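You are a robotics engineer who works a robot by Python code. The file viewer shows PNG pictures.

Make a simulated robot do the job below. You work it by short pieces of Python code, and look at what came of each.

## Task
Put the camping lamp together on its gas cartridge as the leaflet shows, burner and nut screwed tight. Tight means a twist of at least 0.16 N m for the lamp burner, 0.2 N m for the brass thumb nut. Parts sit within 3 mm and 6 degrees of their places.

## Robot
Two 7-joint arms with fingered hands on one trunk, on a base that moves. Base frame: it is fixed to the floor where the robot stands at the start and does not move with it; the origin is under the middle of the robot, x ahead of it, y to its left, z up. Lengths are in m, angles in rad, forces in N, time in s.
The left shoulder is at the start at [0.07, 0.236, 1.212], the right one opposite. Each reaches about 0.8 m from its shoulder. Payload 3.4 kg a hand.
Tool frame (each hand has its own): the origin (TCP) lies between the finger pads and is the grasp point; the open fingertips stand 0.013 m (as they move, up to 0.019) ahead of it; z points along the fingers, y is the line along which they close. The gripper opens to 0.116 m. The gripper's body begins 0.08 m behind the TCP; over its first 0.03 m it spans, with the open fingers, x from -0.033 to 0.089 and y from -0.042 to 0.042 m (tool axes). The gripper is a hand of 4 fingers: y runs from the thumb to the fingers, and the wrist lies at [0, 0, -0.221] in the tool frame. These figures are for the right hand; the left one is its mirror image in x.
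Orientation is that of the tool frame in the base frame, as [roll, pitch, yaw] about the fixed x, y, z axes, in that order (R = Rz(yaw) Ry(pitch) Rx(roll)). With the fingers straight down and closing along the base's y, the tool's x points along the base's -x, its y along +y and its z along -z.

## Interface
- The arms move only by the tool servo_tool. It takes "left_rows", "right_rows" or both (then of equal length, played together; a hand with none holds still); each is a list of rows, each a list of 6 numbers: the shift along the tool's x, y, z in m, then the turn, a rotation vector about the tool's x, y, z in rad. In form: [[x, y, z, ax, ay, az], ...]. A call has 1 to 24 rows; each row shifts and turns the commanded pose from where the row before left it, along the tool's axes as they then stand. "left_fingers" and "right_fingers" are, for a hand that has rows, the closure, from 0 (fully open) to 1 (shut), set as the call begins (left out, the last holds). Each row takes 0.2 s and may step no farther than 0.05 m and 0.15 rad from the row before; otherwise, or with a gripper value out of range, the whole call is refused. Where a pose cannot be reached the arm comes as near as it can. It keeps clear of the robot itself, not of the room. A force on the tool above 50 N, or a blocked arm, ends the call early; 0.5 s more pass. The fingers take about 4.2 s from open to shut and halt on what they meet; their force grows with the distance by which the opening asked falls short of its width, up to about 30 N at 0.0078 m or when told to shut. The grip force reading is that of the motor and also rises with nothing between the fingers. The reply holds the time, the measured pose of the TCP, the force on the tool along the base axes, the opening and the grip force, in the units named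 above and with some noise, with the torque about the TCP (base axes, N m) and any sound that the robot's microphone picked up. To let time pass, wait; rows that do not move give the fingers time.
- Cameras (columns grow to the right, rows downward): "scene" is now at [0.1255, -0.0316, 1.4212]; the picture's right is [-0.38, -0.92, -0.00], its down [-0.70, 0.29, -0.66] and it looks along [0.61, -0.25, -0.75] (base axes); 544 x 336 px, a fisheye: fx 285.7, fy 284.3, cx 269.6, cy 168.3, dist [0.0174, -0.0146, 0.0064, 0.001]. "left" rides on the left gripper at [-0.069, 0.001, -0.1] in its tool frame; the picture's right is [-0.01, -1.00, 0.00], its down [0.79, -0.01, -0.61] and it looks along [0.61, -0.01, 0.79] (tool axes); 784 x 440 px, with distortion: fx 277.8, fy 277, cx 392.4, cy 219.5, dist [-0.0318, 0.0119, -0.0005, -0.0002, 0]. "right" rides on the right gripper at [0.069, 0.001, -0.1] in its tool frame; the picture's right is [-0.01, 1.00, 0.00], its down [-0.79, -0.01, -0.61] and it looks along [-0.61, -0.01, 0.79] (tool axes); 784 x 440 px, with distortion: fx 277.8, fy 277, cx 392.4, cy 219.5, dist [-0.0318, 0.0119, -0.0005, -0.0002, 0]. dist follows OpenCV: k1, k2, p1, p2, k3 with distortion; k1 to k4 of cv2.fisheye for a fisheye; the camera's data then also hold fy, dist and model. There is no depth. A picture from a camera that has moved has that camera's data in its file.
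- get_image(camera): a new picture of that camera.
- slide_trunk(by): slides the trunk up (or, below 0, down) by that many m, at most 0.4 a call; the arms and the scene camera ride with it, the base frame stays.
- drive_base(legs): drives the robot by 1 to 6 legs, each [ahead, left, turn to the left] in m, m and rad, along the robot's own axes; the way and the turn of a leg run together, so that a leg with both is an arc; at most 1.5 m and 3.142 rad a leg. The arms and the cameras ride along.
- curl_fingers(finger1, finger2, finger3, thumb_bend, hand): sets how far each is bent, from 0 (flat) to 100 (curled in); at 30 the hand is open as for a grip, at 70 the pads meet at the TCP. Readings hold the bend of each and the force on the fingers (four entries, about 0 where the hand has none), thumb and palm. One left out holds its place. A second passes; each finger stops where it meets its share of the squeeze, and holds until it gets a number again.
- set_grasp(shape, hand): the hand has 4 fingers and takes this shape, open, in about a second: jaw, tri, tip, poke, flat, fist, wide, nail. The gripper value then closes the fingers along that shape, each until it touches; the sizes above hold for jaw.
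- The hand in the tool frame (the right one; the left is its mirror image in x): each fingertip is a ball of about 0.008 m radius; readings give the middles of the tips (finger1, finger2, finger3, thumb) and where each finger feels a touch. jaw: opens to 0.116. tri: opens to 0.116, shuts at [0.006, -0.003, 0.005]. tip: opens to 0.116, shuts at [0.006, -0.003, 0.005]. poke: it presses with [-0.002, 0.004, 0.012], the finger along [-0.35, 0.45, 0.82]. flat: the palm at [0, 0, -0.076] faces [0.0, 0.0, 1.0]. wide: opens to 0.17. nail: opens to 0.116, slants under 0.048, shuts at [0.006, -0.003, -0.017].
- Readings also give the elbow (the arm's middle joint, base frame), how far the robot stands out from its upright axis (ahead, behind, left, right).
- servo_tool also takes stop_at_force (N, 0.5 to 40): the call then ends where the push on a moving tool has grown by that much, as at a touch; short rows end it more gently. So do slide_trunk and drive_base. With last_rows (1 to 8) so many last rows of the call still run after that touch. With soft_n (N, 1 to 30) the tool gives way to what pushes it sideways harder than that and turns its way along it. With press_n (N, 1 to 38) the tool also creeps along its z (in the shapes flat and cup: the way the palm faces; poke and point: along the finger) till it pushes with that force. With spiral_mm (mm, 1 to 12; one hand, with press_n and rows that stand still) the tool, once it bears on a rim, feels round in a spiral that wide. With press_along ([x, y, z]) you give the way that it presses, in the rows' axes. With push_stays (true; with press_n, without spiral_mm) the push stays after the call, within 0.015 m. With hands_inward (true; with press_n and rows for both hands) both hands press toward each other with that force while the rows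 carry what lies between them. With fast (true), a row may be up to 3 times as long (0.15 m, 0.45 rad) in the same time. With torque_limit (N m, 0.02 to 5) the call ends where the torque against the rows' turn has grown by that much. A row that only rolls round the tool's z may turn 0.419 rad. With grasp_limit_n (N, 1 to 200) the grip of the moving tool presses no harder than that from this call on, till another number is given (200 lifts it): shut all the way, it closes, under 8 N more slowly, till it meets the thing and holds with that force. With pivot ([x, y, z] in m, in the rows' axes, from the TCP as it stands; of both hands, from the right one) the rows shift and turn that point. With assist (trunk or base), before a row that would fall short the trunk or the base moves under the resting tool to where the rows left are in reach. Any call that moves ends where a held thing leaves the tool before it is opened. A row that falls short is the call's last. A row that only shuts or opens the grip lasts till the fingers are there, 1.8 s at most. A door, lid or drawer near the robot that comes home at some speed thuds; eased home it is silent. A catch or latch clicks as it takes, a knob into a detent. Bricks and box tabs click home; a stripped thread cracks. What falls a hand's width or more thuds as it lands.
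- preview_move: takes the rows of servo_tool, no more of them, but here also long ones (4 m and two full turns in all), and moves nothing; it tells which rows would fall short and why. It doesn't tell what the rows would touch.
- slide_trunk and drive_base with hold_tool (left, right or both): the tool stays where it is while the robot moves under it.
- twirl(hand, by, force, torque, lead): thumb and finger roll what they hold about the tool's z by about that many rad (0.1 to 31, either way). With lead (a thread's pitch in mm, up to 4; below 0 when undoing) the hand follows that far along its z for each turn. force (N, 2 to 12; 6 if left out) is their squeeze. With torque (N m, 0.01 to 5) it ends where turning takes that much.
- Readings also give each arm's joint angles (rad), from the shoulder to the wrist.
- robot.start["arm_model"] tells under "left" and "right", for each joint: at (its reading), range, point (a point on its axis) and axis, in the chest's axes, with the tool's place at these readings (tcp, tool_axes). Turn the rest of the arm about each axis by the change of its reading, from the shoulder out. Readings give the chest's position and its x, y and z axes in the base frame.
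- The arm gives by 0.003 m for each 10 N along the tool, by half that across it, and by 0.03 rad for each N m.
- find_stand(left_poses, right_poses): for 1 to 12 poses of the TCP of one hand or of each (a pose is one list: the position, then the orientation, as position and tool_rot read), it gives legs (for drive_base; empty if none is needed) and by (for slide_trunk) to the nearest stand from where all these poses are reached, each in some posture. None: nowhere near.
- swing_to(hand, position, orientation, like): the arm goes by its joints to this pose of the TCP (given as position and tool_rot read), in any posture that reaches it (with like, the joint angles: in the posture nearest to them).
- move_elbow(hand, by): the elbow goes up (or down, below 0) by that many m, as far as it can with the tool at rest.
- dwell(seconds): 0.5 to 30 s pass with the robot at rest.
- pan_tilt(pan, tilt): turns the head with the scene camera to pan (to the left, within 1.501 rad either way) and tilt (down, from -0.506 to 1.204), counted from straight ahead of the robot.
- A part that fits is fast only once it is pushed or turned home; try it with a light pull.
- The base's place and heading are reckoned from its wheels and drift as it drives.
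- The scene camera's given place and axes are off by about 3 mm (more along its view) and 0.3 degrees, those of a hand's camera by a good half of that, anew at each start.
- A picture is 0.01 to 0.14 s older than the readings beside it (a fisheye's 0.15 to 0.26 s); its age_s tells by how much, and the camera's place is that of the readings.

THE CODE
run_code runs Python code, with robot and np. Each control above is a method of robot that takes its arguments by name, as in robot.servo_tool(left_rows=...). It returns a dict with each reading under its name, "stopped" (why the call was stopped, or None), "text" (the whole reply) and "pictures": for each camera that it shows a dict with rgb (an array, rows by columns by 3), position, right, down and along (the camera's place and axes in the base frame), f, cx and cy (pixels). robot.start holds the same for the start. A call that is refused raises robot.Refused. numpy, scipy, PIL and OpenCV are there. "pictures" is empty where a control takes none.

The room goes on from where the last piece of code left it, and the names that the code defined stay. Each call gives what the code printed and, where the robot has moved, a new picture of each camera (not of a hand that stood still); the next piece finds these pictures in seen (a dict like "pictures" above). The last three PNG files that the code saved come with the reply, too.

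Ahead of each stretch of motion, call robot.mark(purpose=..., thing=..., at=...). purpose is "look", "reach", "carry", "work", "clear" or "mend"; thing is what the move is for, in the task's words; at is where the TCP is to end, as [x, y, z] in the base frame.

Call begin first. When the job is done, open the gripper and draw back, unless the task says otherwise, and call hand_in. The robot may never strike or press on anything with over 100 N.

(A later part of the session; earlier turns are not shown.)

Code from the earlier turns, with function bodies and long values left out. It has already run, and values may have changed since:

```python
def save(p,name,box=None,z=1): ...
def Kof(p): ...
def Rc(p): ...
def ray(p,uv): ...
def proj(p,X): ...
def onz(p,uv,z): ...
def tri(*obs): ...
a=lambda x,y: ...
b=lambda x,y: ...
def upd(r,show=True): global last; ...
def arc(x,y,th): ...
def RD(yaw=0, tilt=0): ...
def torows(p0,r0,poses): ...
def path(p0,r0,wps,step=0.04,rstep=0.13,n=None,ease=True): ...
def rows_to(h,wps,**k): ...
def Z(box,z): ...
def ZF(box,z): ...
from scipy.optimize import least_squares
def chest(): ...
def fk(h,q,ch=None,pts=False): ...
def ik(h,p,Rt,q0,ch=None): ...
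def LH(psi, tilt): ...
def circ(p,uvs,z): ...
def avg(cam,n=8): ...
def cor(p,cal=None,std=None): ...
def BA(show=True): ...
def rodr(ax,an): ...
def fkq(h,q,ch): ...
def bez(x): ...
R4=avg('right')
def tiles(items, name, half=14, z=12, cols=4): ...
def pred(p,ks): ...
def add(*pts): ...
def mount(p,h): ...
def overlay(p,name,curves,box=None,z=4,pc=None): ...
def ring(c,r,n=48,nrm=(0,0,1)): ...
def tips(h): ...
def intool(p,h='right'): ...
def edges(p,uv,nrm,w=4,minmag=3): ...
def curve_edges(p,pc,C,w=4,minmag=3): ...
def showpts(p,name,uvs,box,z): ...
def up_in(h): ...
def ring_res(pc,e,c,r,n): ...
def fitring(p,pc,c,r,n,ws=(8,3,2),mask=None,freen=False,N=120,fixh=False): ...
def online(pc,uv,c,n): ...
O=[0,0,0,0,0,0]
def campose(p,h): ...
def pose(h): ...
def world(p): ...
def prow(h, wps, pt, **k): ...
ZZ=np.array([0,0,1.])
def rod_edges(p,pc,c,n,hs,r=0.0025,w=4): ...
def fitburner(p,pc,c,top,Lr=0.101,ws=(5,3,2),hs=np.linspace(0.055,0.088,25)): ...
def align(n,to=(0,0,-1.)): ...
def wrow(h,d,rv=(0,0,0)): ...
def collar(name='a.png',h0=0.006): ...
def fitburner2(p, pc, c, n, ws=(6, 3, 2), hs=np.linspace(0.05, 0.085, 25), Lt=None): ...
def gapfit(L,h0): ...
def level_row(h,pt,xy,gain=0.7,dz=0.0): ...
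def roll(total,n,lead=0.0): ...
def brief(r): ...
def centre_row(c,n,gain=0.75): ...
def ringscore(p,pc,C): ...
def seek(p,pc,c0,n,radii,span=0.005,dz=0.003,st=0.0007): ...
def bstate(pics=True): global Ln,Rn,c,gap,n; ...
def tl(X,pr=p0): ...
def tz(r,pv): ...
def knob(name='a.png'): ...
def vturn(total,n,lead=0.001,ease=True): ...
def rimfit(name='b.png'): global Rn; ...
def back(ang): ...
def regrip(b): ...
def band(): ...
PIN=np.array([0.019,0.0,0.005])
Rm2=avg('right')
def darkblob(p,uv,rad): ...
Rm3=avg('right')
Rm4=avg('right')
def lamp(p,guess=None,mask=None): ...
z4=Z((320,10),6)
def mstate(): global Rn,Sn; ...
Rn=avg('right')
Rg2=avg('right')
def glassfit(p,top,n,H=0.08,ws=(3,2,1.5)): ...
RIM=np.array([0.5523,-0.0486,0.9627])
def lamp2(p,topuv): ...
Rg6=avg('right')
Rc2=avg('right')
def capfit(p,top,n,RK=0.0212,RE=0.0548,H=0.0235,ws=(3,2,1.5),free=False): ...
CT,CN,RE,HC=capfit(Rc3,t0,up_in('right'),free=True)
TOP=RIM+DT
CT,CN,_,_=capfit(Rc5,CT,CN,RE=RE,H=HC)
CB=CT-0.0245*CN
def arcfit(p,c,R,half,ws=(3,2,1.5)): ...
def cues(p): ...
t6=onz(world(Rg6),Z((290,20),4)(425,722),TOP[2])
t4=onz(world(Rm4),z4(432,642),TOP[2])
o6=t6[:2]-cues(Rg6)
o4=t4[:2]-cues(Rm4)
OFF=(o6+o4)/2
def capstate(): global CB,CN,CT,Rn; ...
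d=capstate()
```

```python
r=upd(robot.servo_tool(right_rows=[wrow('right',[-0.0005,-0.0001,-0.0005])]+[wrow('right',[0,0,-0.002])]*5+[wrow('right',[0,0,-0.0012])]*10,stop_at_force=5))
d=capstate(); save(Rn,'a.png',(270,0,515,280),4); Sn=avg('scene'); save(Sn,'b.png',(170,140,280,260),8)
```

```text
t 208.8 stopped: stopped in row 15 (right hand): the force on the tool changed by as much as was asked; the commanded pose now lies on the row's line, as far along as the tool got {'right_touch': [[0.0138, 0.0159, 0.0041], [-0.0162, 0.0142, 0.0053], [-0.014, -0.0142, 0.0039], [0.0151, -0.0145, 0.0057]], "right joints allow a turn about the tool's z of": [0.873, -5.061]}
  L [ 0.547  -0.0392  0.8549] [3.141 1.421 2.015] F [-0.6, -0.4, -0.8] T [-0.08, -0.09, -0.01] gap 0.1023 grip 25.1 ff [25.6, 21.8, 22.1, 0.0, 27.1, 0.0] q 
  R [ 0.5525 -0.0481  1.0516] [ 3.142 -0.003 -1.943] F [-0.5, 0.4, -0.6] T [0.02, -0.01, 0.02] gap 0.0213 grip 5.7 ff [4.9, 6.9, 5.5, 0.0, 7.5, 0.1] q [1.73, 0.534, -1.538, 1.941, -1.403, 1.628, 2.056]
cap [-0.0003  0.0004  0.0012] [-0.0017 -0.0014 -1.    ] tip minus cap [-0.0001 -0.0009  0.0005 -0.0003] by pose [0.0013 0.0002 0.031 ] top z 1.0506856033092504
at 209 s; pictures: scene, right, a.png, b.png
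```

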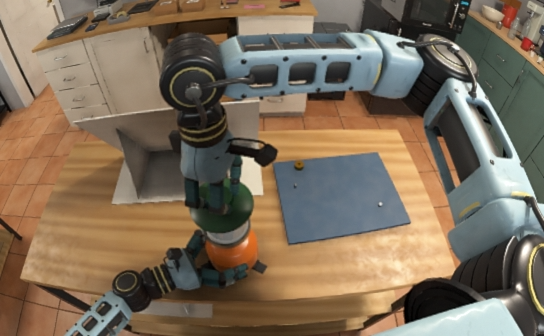

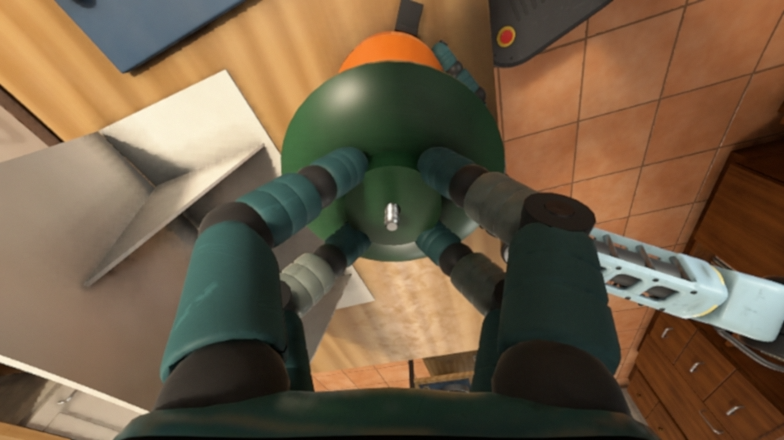

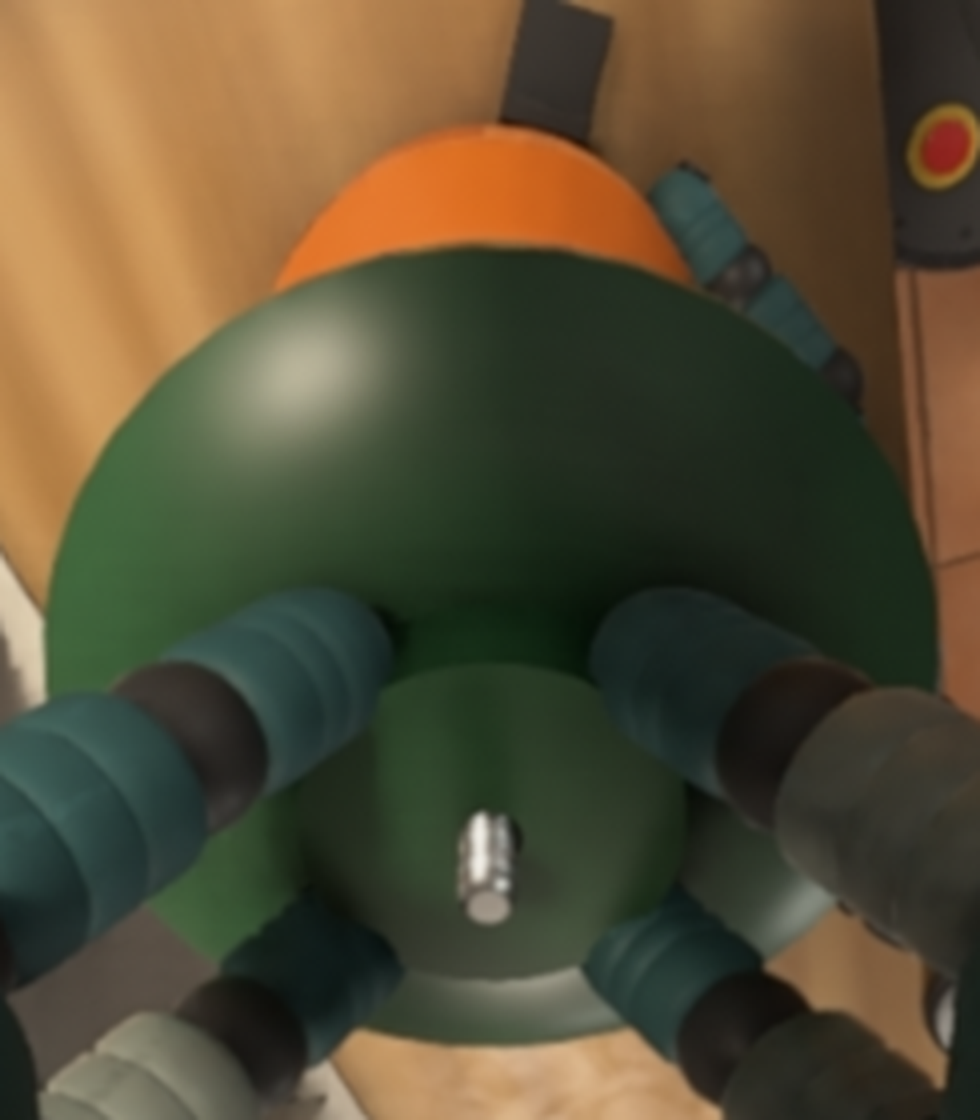

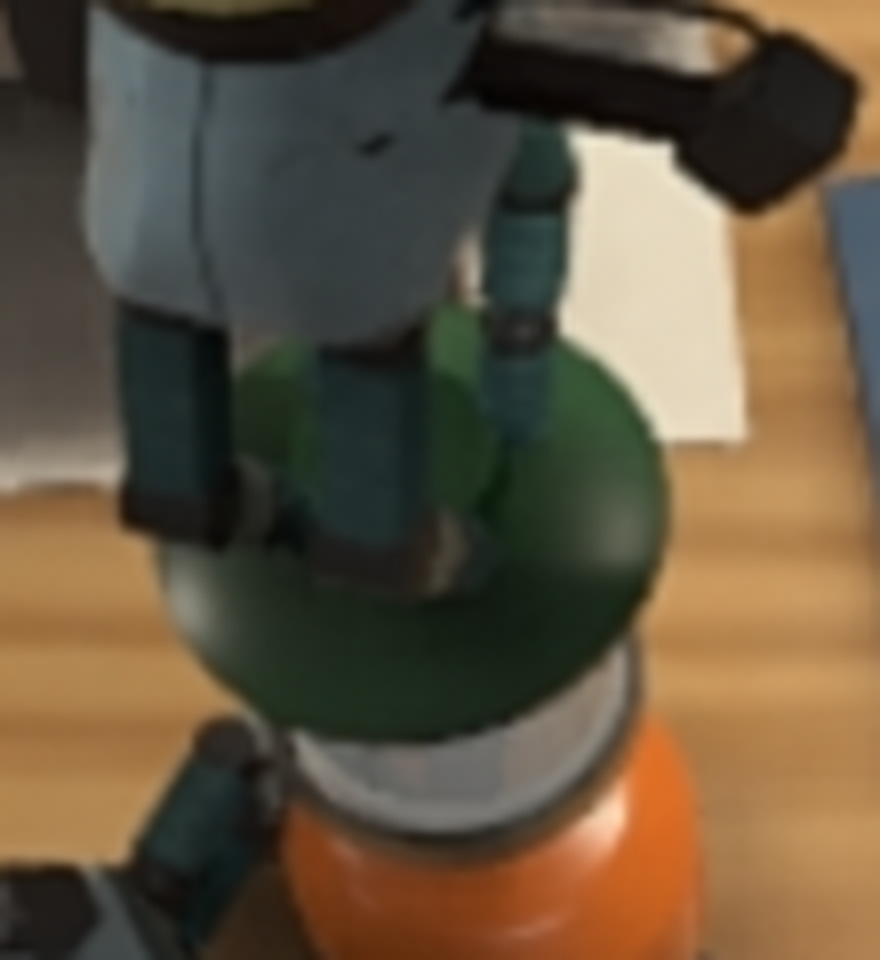

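```python
print('peg',tri((world(R4),(108.5,26)),(world(Rc2),(338,282.5))))
NUT=np.array([0.7827,-0.2391]); print('nut',onz(world(Rg2),(438.3,344),0.843),onz(world(Rm2),(456,279),0.843))
p0,r0=pose('right'); g=p0+r0.apply(PIN)
robot.mark(purpose='clear',thing='cap',at=list(map(float,p0+[0,0,0.035])))
r=upd(robot.servo_tool(right_rows=[O]*3+[wrow('right',[0,0,z]) for z in(0.008,0.017,0.01)],right_fingers=0.65)); assert r['stopped'] is None
Rc6=avg('right'); save(Rc6,'b.png',(290,30,495,250),5)
Rnut=RD(4.2)
rows=prow('right',[([0.585,-0.125,1.085],RD(1.9)),([0.68,-0.222,1.0],RD(3.0)),([0.775,-0.24,0.895],RD(4.1)),([NUT[0],NUT[1],0.862],Rnut)],PIN,step=0.024,rstep=0.148,n=24)
print(np.linalg.norm(np.array(rows)[:,3:],axis=1).max())
pv=robot.preview_move(right_rows=rows)['text'];print(len(rows),pv); assert 'every row' in pv
robot.mark(purpose='reach',thing='brass thumb nut',at=list(map(float,np.r_[NUT,0.839]-Rnut.apply(PIN))))
r=upd(robot.servo_tool(right_rows=rows))
Rn1=avg('right'); W=world(Rn1)
overlay(Rn1,'a.png',[ring(np.r_[NUT,0.843],.0133,50),ring(np.r_[NUT,0.829],.0133,50),ring(np.r_[NUT,0.843],.003,12)],(330,80,455,200),9,W)
```

```text
peg (array([ 0.7145, -0.2151,  0.8443]), [1.09, 1.24])
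nut [ 0.78   -0.2413  0.843 ] [ 0.7812 -0.2381  0.843 ]
t 211.2 stopped: None {"right joints allow a turn about the tool's z of": [1.571, -5.061]}
  L [ 0.547  -0.0392  0.8549] [3.141 1.421 2.015] F [-0.8, 0.2, -1.4] T [-0.09, -0.08, 0.0] gap 0.1023 grip 25.3 ff [25.7, 22.1, 22.0, 0.1, 27.0, 0.0] q 
  R [ 0.5508 -0.0472  1.0856] [ 3.142 -0.002 -1.943] F [0.3, 0.3, -0.8] T [0.01, -0.01, 0.04] gap 0.0396 grip 0.1 ff [0.0, 0.0, 0.0, 0.0, 0.0, 0.0] q [1.78, 0.52, -1.485, 1.909, -1.335, 1.688, 2.051]
0.13549968133191165
24 every row is in reach
right fingertips at the last pose, as now bent (base frame): [[0.809, -0.252, 0.862], [0.79, -0.285, 0.862], [0.741, -0.258, 0.862], [0.759, -0.226, 0.862]]
t 216.6 stopped: None {"right joints allow a turn about the tool's z of": [4.887, -1.047]}
  L [ 0.547  -0.0393  0.855 ] [-3.128  1.421  2.03 ] F [0.6, 1.1, -0.2] T [-0.13, 0.0, 0.03] gap 0.1023 grip 24.7 ff [25.7, 22.4, 21.7, 0.0, 27.1, 0.0] q 
  R [ 0.7743 -0.2548  0.8683] [3.142 0.002 1.06 ] F [-0.4, -0.3, 0.3] T [0.01, 0.03, -0.03] gap 0.0396 grip 0.1 ff [0.0, 0.0, 0.1, 0.0, 0.1, 0.0] q [1.326, 0.815, -1.574, 1.25, -1.677, 1.344, -1.915]
at 217 s; pictures: scene, right, b.png, a.png
```

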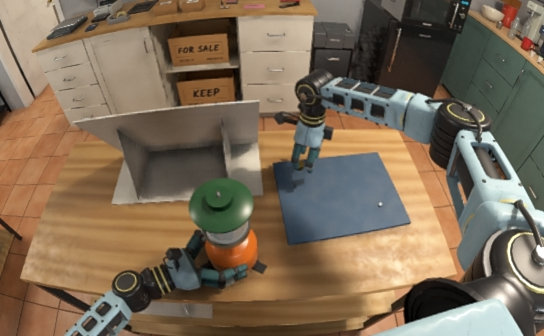

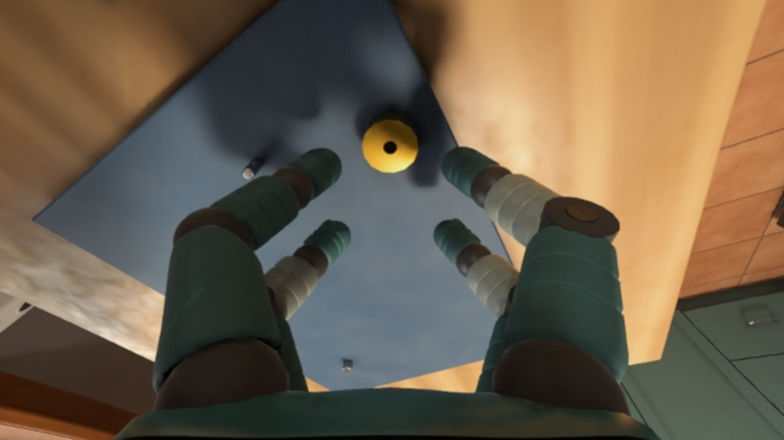

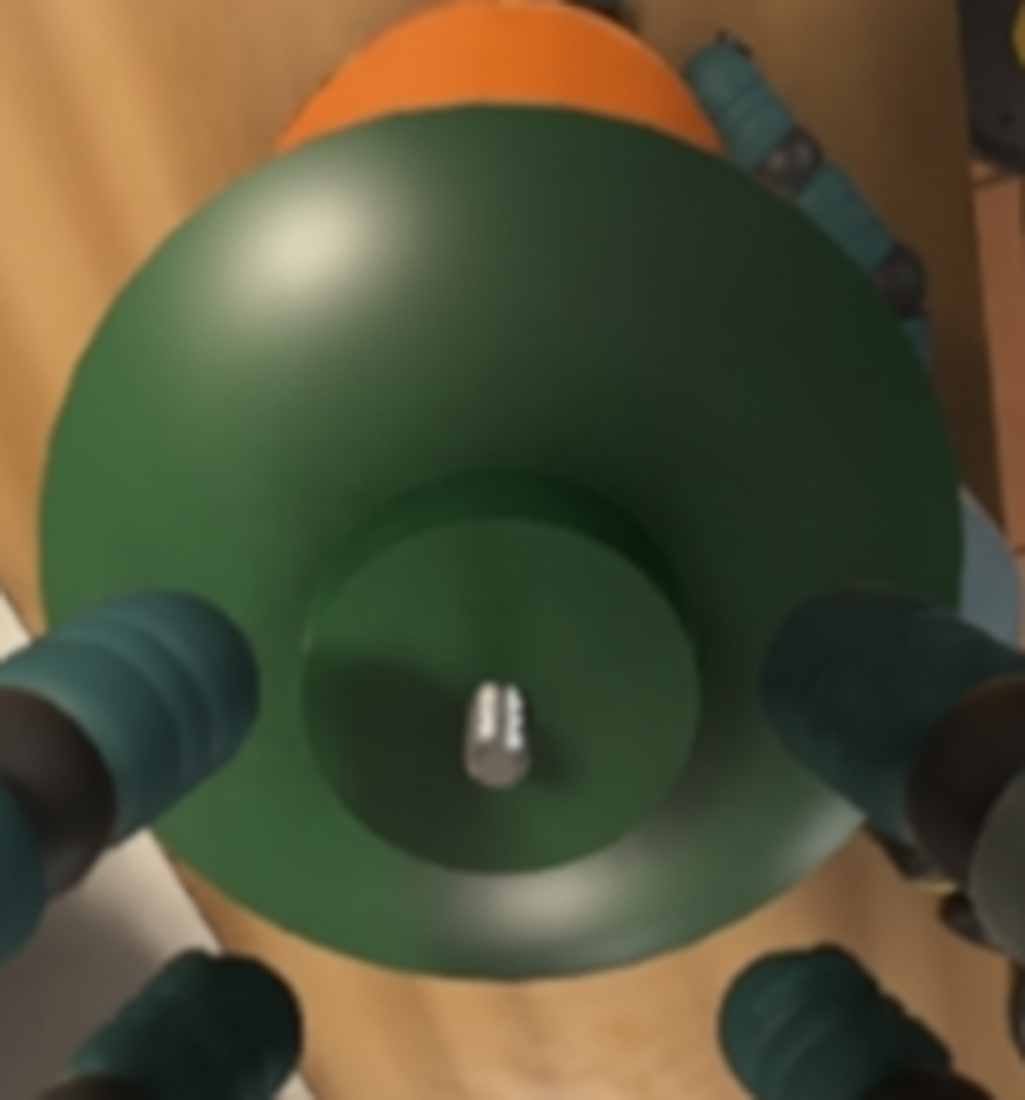

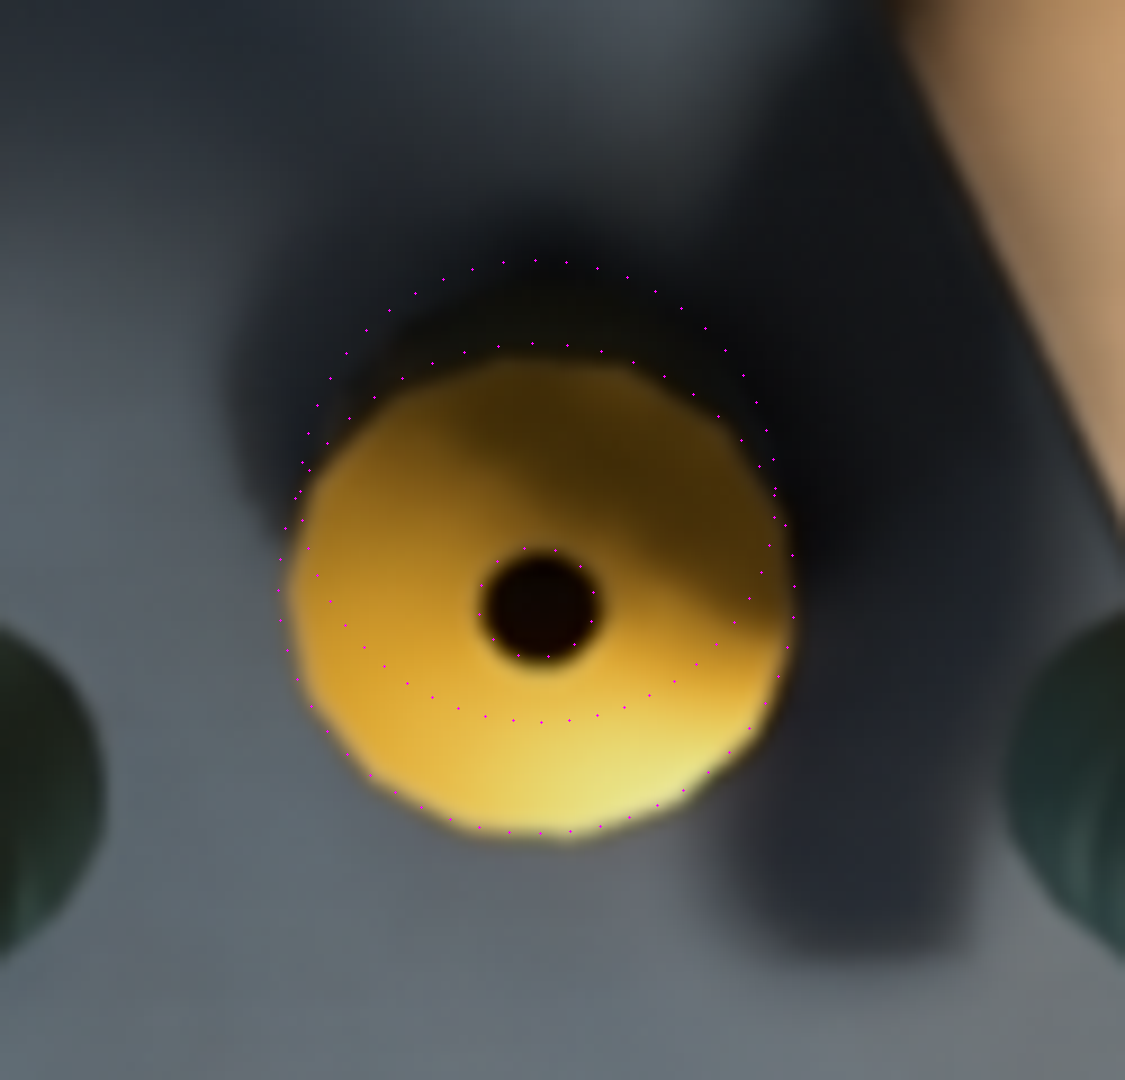

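```python
uv=Z((330,80),9)(541,610); print(tri((W,uv),(world(Rm2),(456,279)),(world(Rm3),(456+6.5,279+3.5)))[0], tri((W,uv),(world(Rm2),(456,279))))
nt=onz(W,uv,0.8428); p0,r0=pose('right'); g=p0+r0.apply(PIN); print(nt,g)
d=np.r_[nt[:2]-(0.6*g[:2]+0.4*NUT),0.8387-(0.6*g[2]+0.4*0.862)]
r=upd(robot.servo_tool(right_rows=[wrow('right',d*[k1,k1,k2]) for k1,k2 in[(0.6,0.25),(0.4,0.35),(0,0.27),(0,0.13)]],right_fingers=0.69))
Rn2=avg('right'); W2=world(Rn2); uv2=darkblob(Rn2,proj(W2,nt),13); p0,r0=pose('right'); nt2=onz(W2,uv2,0.8428); ntt=r0.inv().apply(nt2-p0); print(uv2,nt2,ntt)
for R_ in(0.0128,0.0130,0.0132):
    a1=fitring(Rn1,intool(Rn1),campose(Rn1,'right')[1].inv().apply(nt-campose(Rn1,'right')[0]),R_,up_in('right'),ws=(2.5,2))[0]; a2=fitring(Rn2,intool(Rn2),ntt,R_,up_in('right'),ws=(2.5,2))[0]; print(R_,a1,a2,a1-a2)
print('moved',r0.inv().apply(d))
overlay(Rn2,'a.png',[ring(nt2,.013,50),ring(nt2-0.014*ZZ,.013,50),ring(nt2,.003,12)],(330,100,455,220),9,W2)
```

```text
[ 0.7812 -0.2388  0.8443] (array([ 0.782 , -0.2392,  0.8436]), [1.93, 1.52])
[ 0.7827 -0.2396  0.8428] [ 0.7837 -0.2392  0.8629]
t 217.7 stopped: None {'right_touch': [None, None, None, [0.0205, -0.0291, 0.0141]], "right joints allow a turn about the tool's z of": [4.887, -1.047]}
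  L [ 0.5469 -0.0393  0.855 ] [-3.128  1.421  2.03 ] F [0.0, 1.6, 0.0] T [-0.15, 0.02, 0.01] gap 0.1023 grip 25.2 ff [25.5, 22.4, 21.5, 0.0, 27.1, 0.0] q 
  R [ 0.7748 -0.256   0.8454] [3.14  0.002 1.06 ] F [-0.1, -1.7, 0.7] T [0.04, 0.02, 0.03] gap 0.036 grip 0.0 ff [0.0, 0.0, 0.1, 0.0, 1.1, 0.1] q [1.286, 0.789, -1.583, 1.201, -1.688, 1.299, -1.932]
[385.9298 166.1257] [ 0.7813 -0.2396  0.8428] [ 0.0197 -0.002   0.0027]
0.0128 [ 0.019  -0.0006  0.023 ] [ 0.0192 -0.002   0.0006] [-0.0002  0.0013  0.0225]
0.013 [ 0.0182 -0.0007  0.0249] [ 0.0186 -0.002   0.0018] [-0.0003  0.0014  0.0232]
0.0132 [ 0.0174 -0.0007  0.0268] [ 0.0179 -0.0021  0.0031] [-0.0005  0.0014  0.0238]
moved [-0.0006 -0.0003  0.0239]
at 218 s; pictures: scene, right, a.png
```

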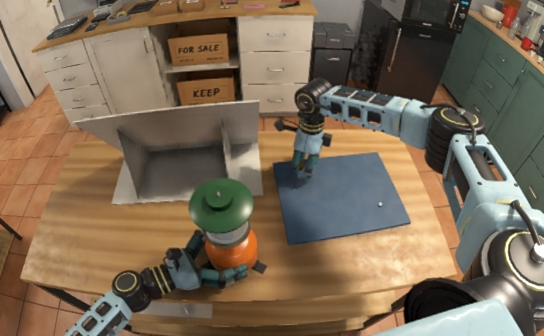

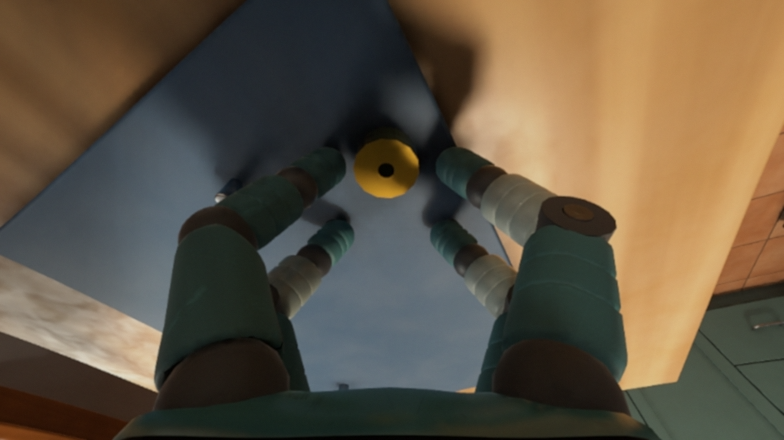

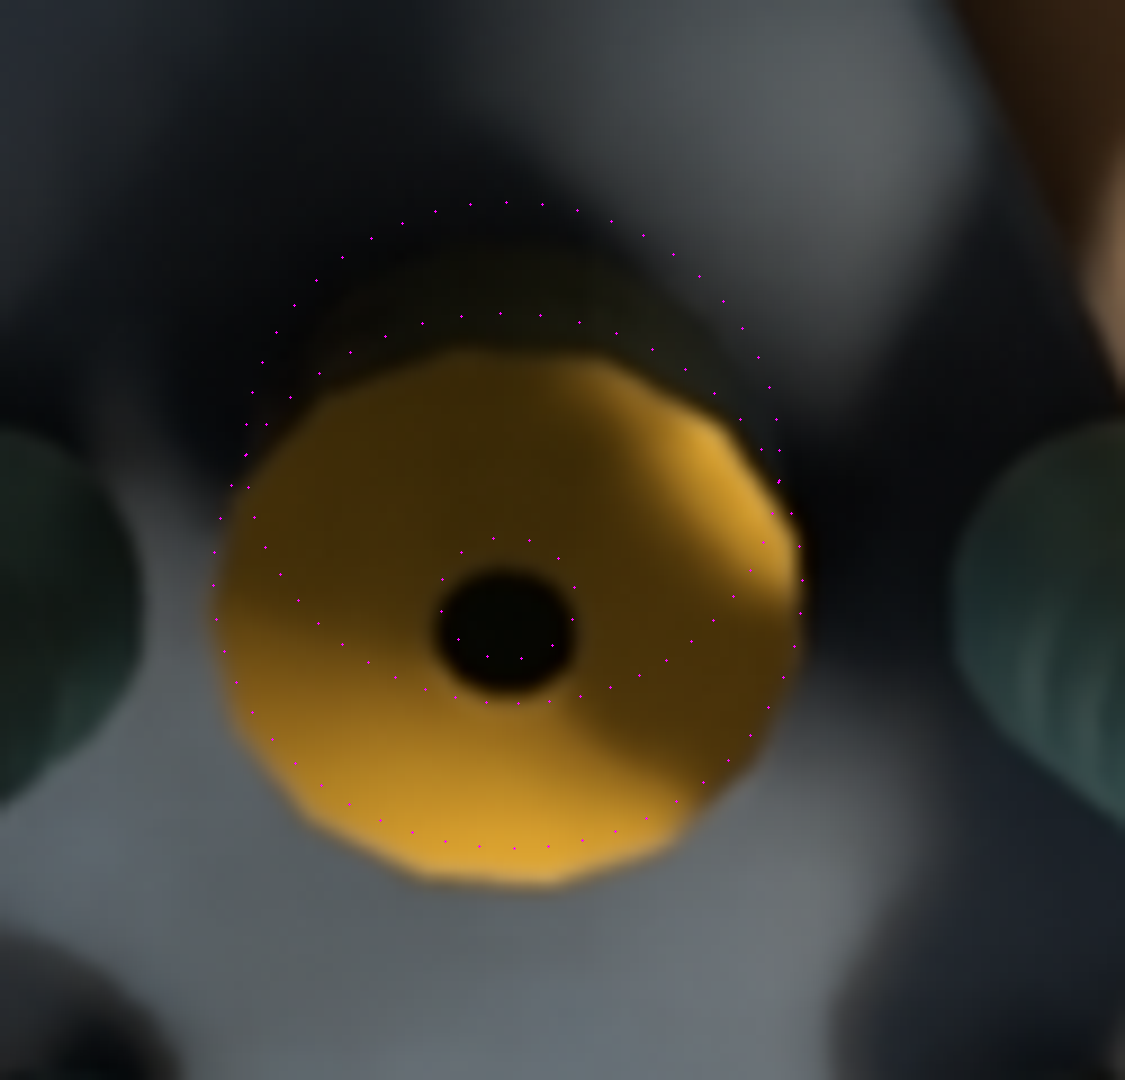

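```python
r=upd(robot.servo_tool(right_rows=[[0.0001,-0.0015,-0.0003,0,0,0]]+[O]*4,right_fingers=1.0,grasp_limit_n=12)); print(r['right_fingertips'])
def nutfit(name='a.png',guess=None,freen=False):
    global Rn
    Rn=avg('right'); pc=intool(Rn); up=up_in('right')
    g=seek(Rn,pc,NT if guess is None else guess,up,[(0.0128,0),(0.0031,0)],span=0.003,dz=0.0015,st=0.0005)
    c,n,e,st=fitring(Rn,pc,g,0.0128,up,ws=(2.5,2),freen=freen); p0,r0=pose('right'); print('nut',c,n,st,'world',p0+r0.apply(c))
    q=dict(Rn); q['rgb']=(255*(Rn['rgb']/255.)**0.7).astype(np.uint8)
    overlay(q,name,[ring(c,.0128,50,n),ring(c-0.013*n,.0128,50,n),ring(c,.003,12,n)],(320,80,465,220),7,pc); return c,n
NT=np.array([0.019,0,0.001]); NT,_=nutfit('b.png')
assert min(r['right_finger forces'][0],r['right_finger forces'][4])>4
robot.mark(purpose='carry',thing='brass thumb nut',at=[0.571,-0.054,1.075])
r=upd(robot.servo_tool(right_rows=[wrow('right',[0,0,z]) for z in(0.004,0.008,0.01,0.006)]))
NT,_=nutfit(); print(nutfit(freen=True))
```

```text
t 219.4 stopped: None {'left_mean force': [0.63, 0.71, -0.41], 'right_mean force': [-0.59, 0.21, 2.92], 'right_touch': [[0.0192, 0.0138, 0.0059], None, None, [0.018, -0.0116, 0.0051]], "right joints allow a turn about the tool's z of": [4.887, -1.047]}
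  L [ 0.547  -0.0393  0.855 ] [-3.128  1.421  2.03 ] F [-0.3, 1.1, 1.0] T [-0.15, 0.02, 0.02] gap 0.1023 grip 25.1 ff [25.6, 22.4, 21.7, 0.1, 27.3, 0.1] q 
  R [ 0.7743 -0.2549  0.8429] [3.14 0.   1.06] F [1.4, 0.1, 1.6] T [0.01, -0.02, 0.02] gap 0.0126 grip 12.3 ff [6.5, 0.1, 0.0, 0.0, 6.0, 0.0] q [1.285, 0.792, -1.583, 1.208, -1.688, 1.297, -1.929]
[[0.0197, 0.019, 0.0047], [-0.0191, 0.0067, 0.0038], [-0.0187, -0.0046, 0.004], [0.018, -0.017, 0.0033]]
nut [ 0.0196  0.0012 -0.0007] [-0.0037  0.0012 -1.    ] (96, 0.23) world [ 0.7831 -0.2392  0.8437]
t 220.7 stopped: None {'right_touch': [[0.0198, 0.013, 0.0033], None, None, [0.018, -0.0115, 0.0036]], "right joints allow a turn about the tool's z of": [4.887, -1.047]}
  L [ 0.547  -0.0393  0.855 ] [-3.128  1.421  2.03 ] F [-0.4, 0.7, -0.4] T [-0.14, -0.01, 0.02] gap 0.1023 grip 25.0 ff [25.5, 22.3, 21.6, 0.0, 27.2, 0.1] q 
  R [ 0.7747 -0.2566  0.8696] [3.14 0.   1.06] F [-0.2, -0.1, -0.5] T [0.0, 0.01, -0.02] gap 0.0124 grip 11.8 ff [11.5, 0.1, 0.0, 0.0, 11.5, 0.0] q [1.325, 0.82, -1.569, 1.257, -1.681, 1.349, -1.913]
nut [ 0.0193  0.0015 -0.0005] [-0.0016  0.0039 -1.    ] (69, 0.26) world [ 0.7833 -0.241   0.8708]
nut [0.019  0.0015 0.0002] [ 0.013   0.0491 -0.9987] (88, 0.23) world [ 0.7832 -0.2413  0.8701]
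(array([0.019 , 0.0015, 0.0002]), array([ 0.013 ,  0.0491, -0.9987]))
at 221 s; pictures: scene, right, b.png, a.png
```

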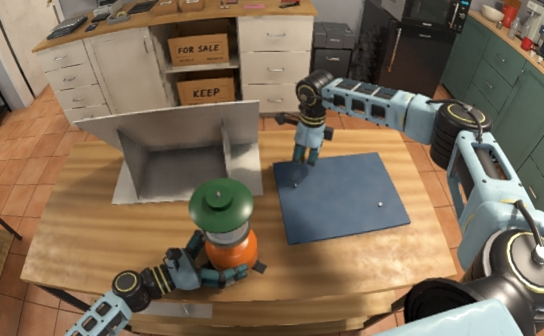

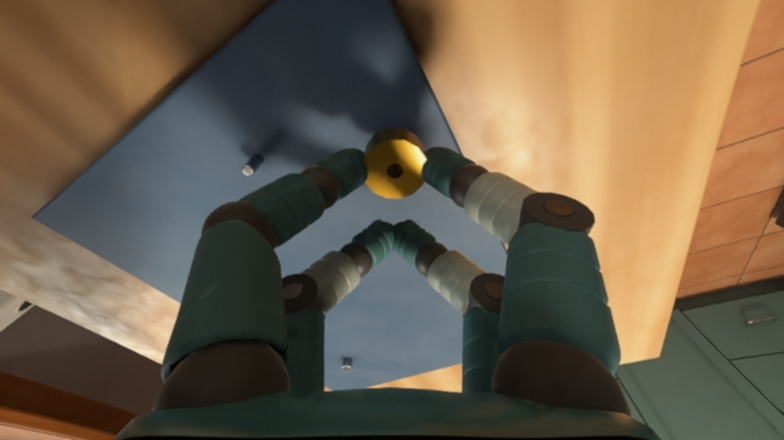

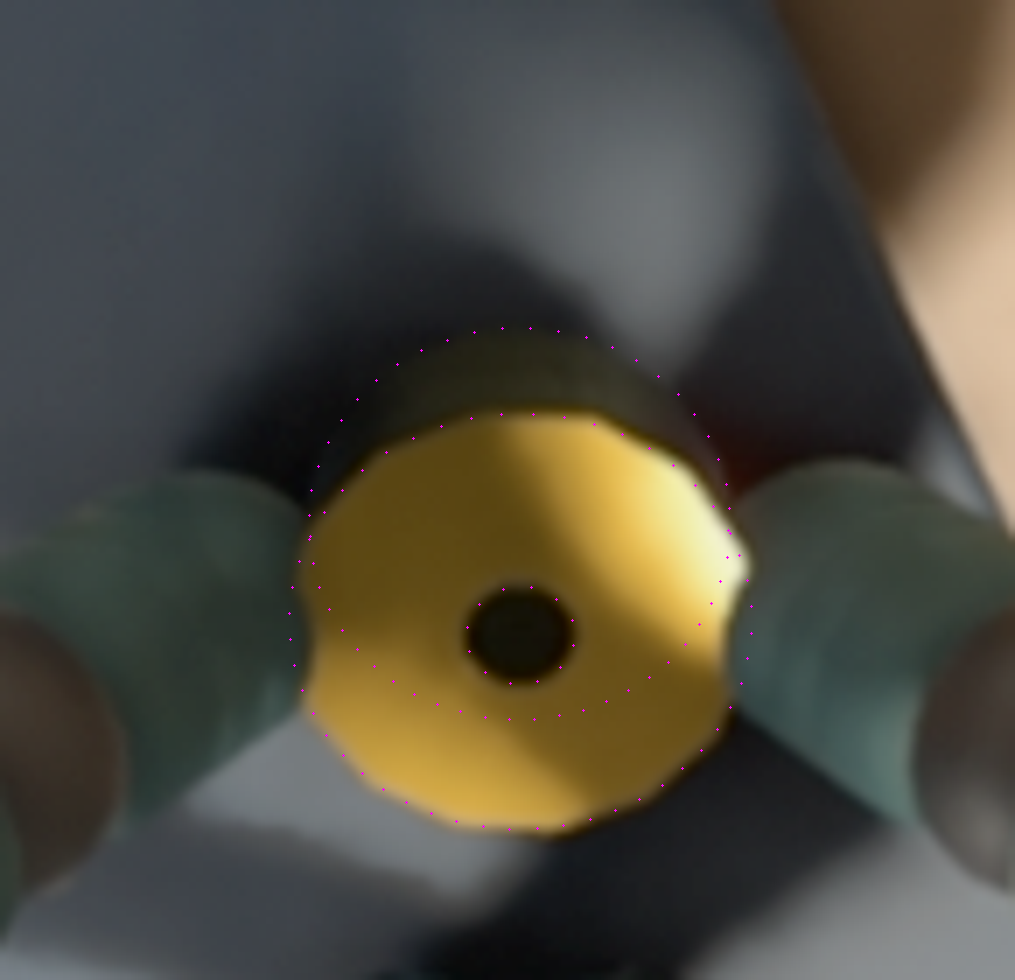

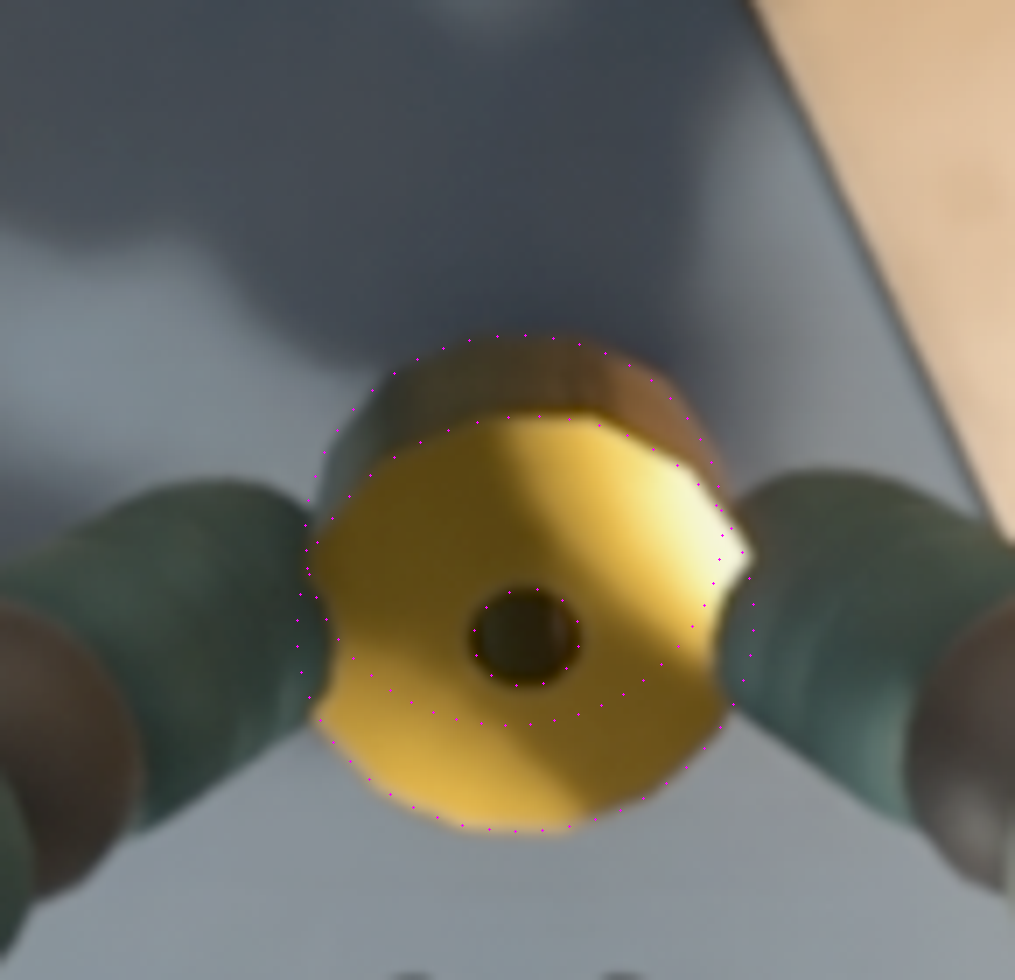

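```python
print(pose('right'), NT, TOP)
```

```text
(array([ 0.7726, -0.2571,  0.8703]), Rotation.from_matrix(array([[ 0.4885,  0.8726,  0.0026],
                            [ 0.8726, -0.4885, -0.0033],
                            [-0.0016,  0.0039, -1.    ]]))) [ 0.0193  0.0015 -0.0005] [ 0.5525 -0.0484  1.0637]
at 221 s; pictures: none, as the robot has not moved
```

```python
p0,r0=pose('right'); print(p0+r0.apply(NT))
wps=[((0.775,-0.24,0.90),RD(4.25)),((0.68,-0.222,1.005),RD(4.75)),((0.59,-0.12,1.09),RD(5.55)),((TOP[0],TOP[1],1.090),RD(6.0))]
rows=prow('right',wps,NT,step=0.025,rstep=0.11)
print(len(rows)); pv=robot.preview_move(right_rows=rows); print(pv['text'][:600])
```

```text
[ 0.7833 -0.241   0.8708]
20
every row is in reach
right fingertips at the last pose, as now bent (base frame): [[0.559, -0.029, 1.086], [0.591, -0.052, 1.087], [0.588, -0.063, 1.087], [0.55, -0.063, 1.087]]
at 221 s; pictures: scene
```

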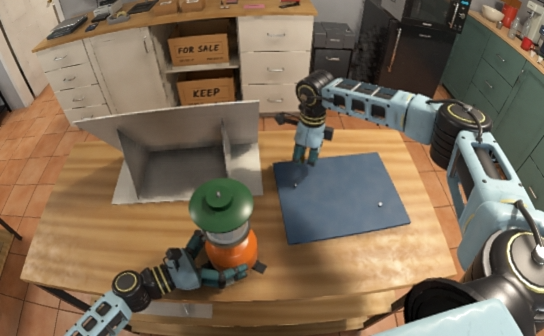

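```python
robot.mark(purpose='carry',thing='brass thumb nut',at=[float(x) for x in np.array([TOP[0],TOP[1],1.078])-RD(6.0).apply(NT)])
r=upd(robot.servo_tool(right_rows=rows))
c,n=nutfit('a.png')
save(Rn,'b.png',(220,0,560,300),3)
S=avg('scene'); save(S,'c.png',(160,110,320,290),5)
print(pose('right'))
```

```text
t 225.3 stopped: None {'right_touch': [[0.0194, 0.0132, 0.0044], None, None, [0.0182, -0.0114, 0.0037]], "right joints allow a turn about the tool's z of": [5.934, -0.175]}
  L [ 0.547  -0.0392  0.855 ] [-3.128  1.421  2.03 ] F [-0.5, -1.0, 0.3] T [-0.1, -0.03, -0.01] gap 0.1023 grip 25.6 ff [25.4, 22.4, 21.7, 0.0, 27.1, 0.0] q 
  R [ 0.5705 -0.0528  1.0913] [ 3.14  -0.003  2.854] F [0.3, 0.2, -0.4] T [0.0, 0.02, 0.02] gap 0.0124 grip 12.2 ff [11.4, 0.0, 0.0, 0.1, 11.4, 0.0] q [1.693, 0.527, -1.386, 1.854, -1.398, 1.772, -2.801]
nut [0.0189 0.0015 0.0002] [ 0.0022  0.0035 -1.    ] (68, 0.25) world [ 0.5533 -0.0475  1.0913]
(array([ 0.5711, -0.0543,  1.0914]), Rotation.from_matrix(array([[-0.9591,  0.2832, -0.0011],
                            [ 0.2832,  0.9591,  0.004 ],
                            [ 0.0022,  0.0035, -1.    ]])))
at 225 s; pictures: scene, right, a.png, b.png, c.png
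```

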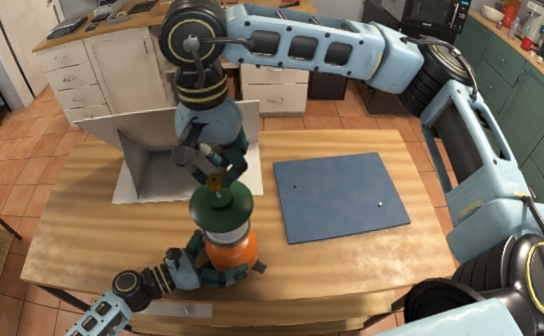

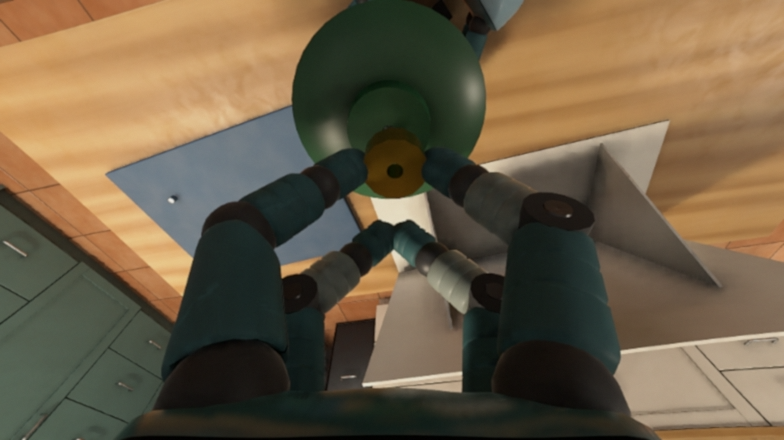

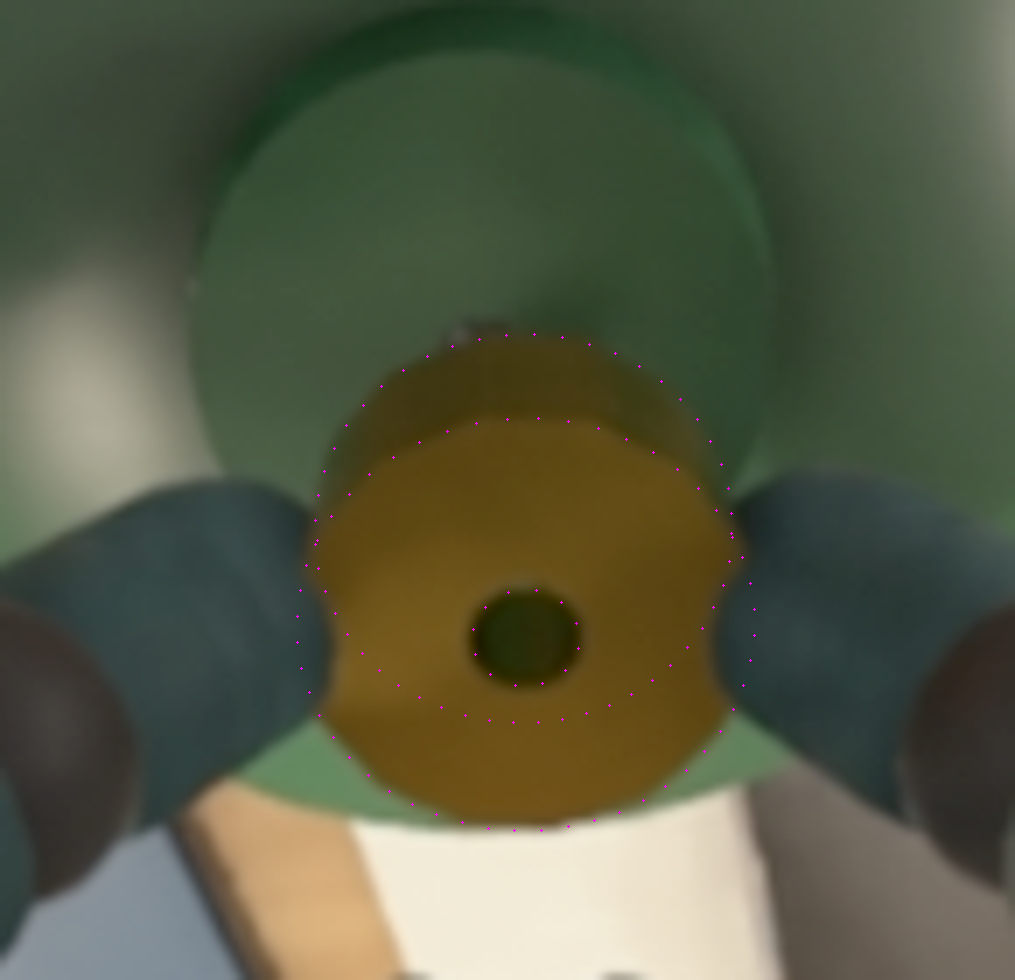

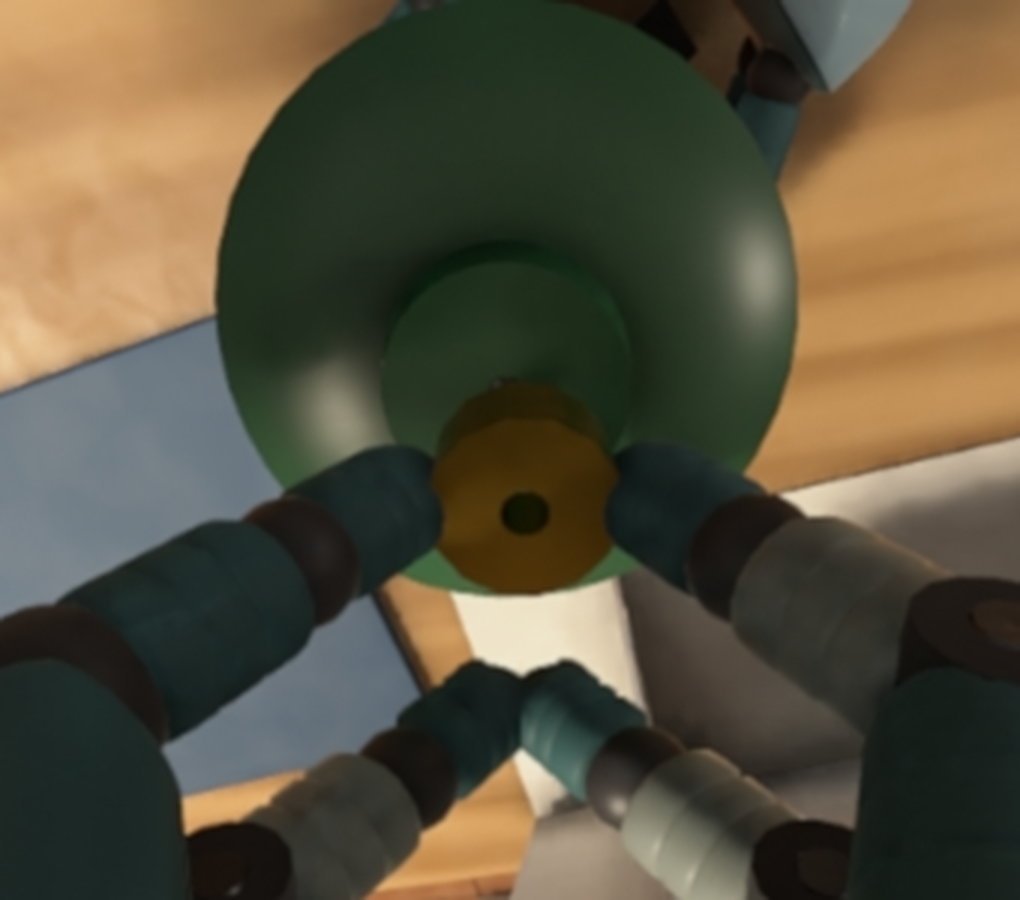

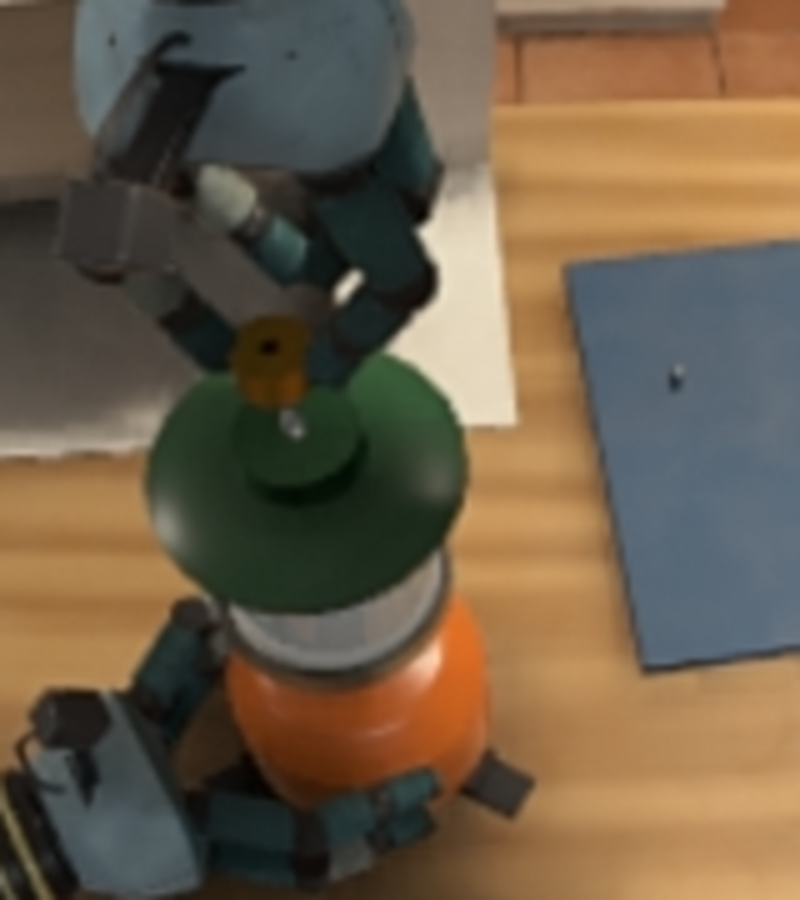

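```python
def capaxis(P,nutc,name='a.png',guess=None,RK=0.0212,RE=0.0544,H=0.0235,fixz=None):
    pc=intool(P); p0,r0=campose(P,'right'); up=r0.inv().apply([0,0,1.])
    top=r0.inv().apply(np.array([TOP[0],TOP[1],1.051])-p0) if guess is None else np.array(guess)
    nu=proj(pc,nutc-0.006*up)
    def mask(e): return (np.linalg.norm(e-nu,axis=1)>42)&~((e[:,1]>143)&(e[:,1]<215)&(np.abs(e[:,0]-nu[0])>22))&(e[:,1]>2)
    for w in (5,3,2,1.5):
        e1,ok=curve_edges(P,pc,ring(top,RK,120,up),w,1.5); e1=e1[ok&mask(e1)]
        e2,ok=curve_edges(P,pc,ring(top-H*up,RE,200,up),w,1.5); e2=e2[ok&mask(e2)]
        def f(x): return np.r_[ring_res(pc,e1,top+x[:3],RK,up),ring_res(pc,e2,top+x[:3]-H*up,RE,up)]
        oo=least_squares(f,np.zeros(3),loss='cauchy',f_scale=w/6,x_scale=[.001]*3); top=top+oo.x
    q=dict(P); q['rgb']=(255*(P['rgb']/255.)**0.7).astype(np.uint8)
    overlay(q,name,[ring(top,RK,60,up),ring(top-H*up,RE,100,up),ring(top,.003,16,up),ring(top+0.0127*up,.003,16,up)],(280,0,500,210),5,pc)
    d=r0.apply(top-nutc)
    print('cap top tool',top,'world',p0+r0.apply(top),'cap-nut (world)',d,len(e1),len(e2),np.median(np.abs(oo.fun)))
    return top,d
NT=c.copy()
top,d=capaxis(Rn,c)
pc=intool(Rn); up=up_in('right')
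ck,_,_,st=fitring(Rn,pc,top,0.0212,up,ws=(2,1.5),mask=lambda e:(e[:,1]<143)); print(ck,st)
ce,_,_,st=fitring(Rn,pc,top-0.0235*up,0.0544,up,ws=(2,1.5),mask=lambda e:(e[:,1]<150)&(e[:,1]>2)); print(ce,st)
```

```text
cap top tool [ 0.0201 -0.0014  0.0392] world [ 0.5514 -0.0497  1.0523] cap-nut (world) [-0.0019 -0.0022 -0.039 ] 65 104 0.2446098950200838
[ 0.0199 -0.0015  0.0414] (47, 0.16)
[ 0.0199 -0.0015  0.0624] (63, 0.19)
at 225 s; pictures: a.png
```

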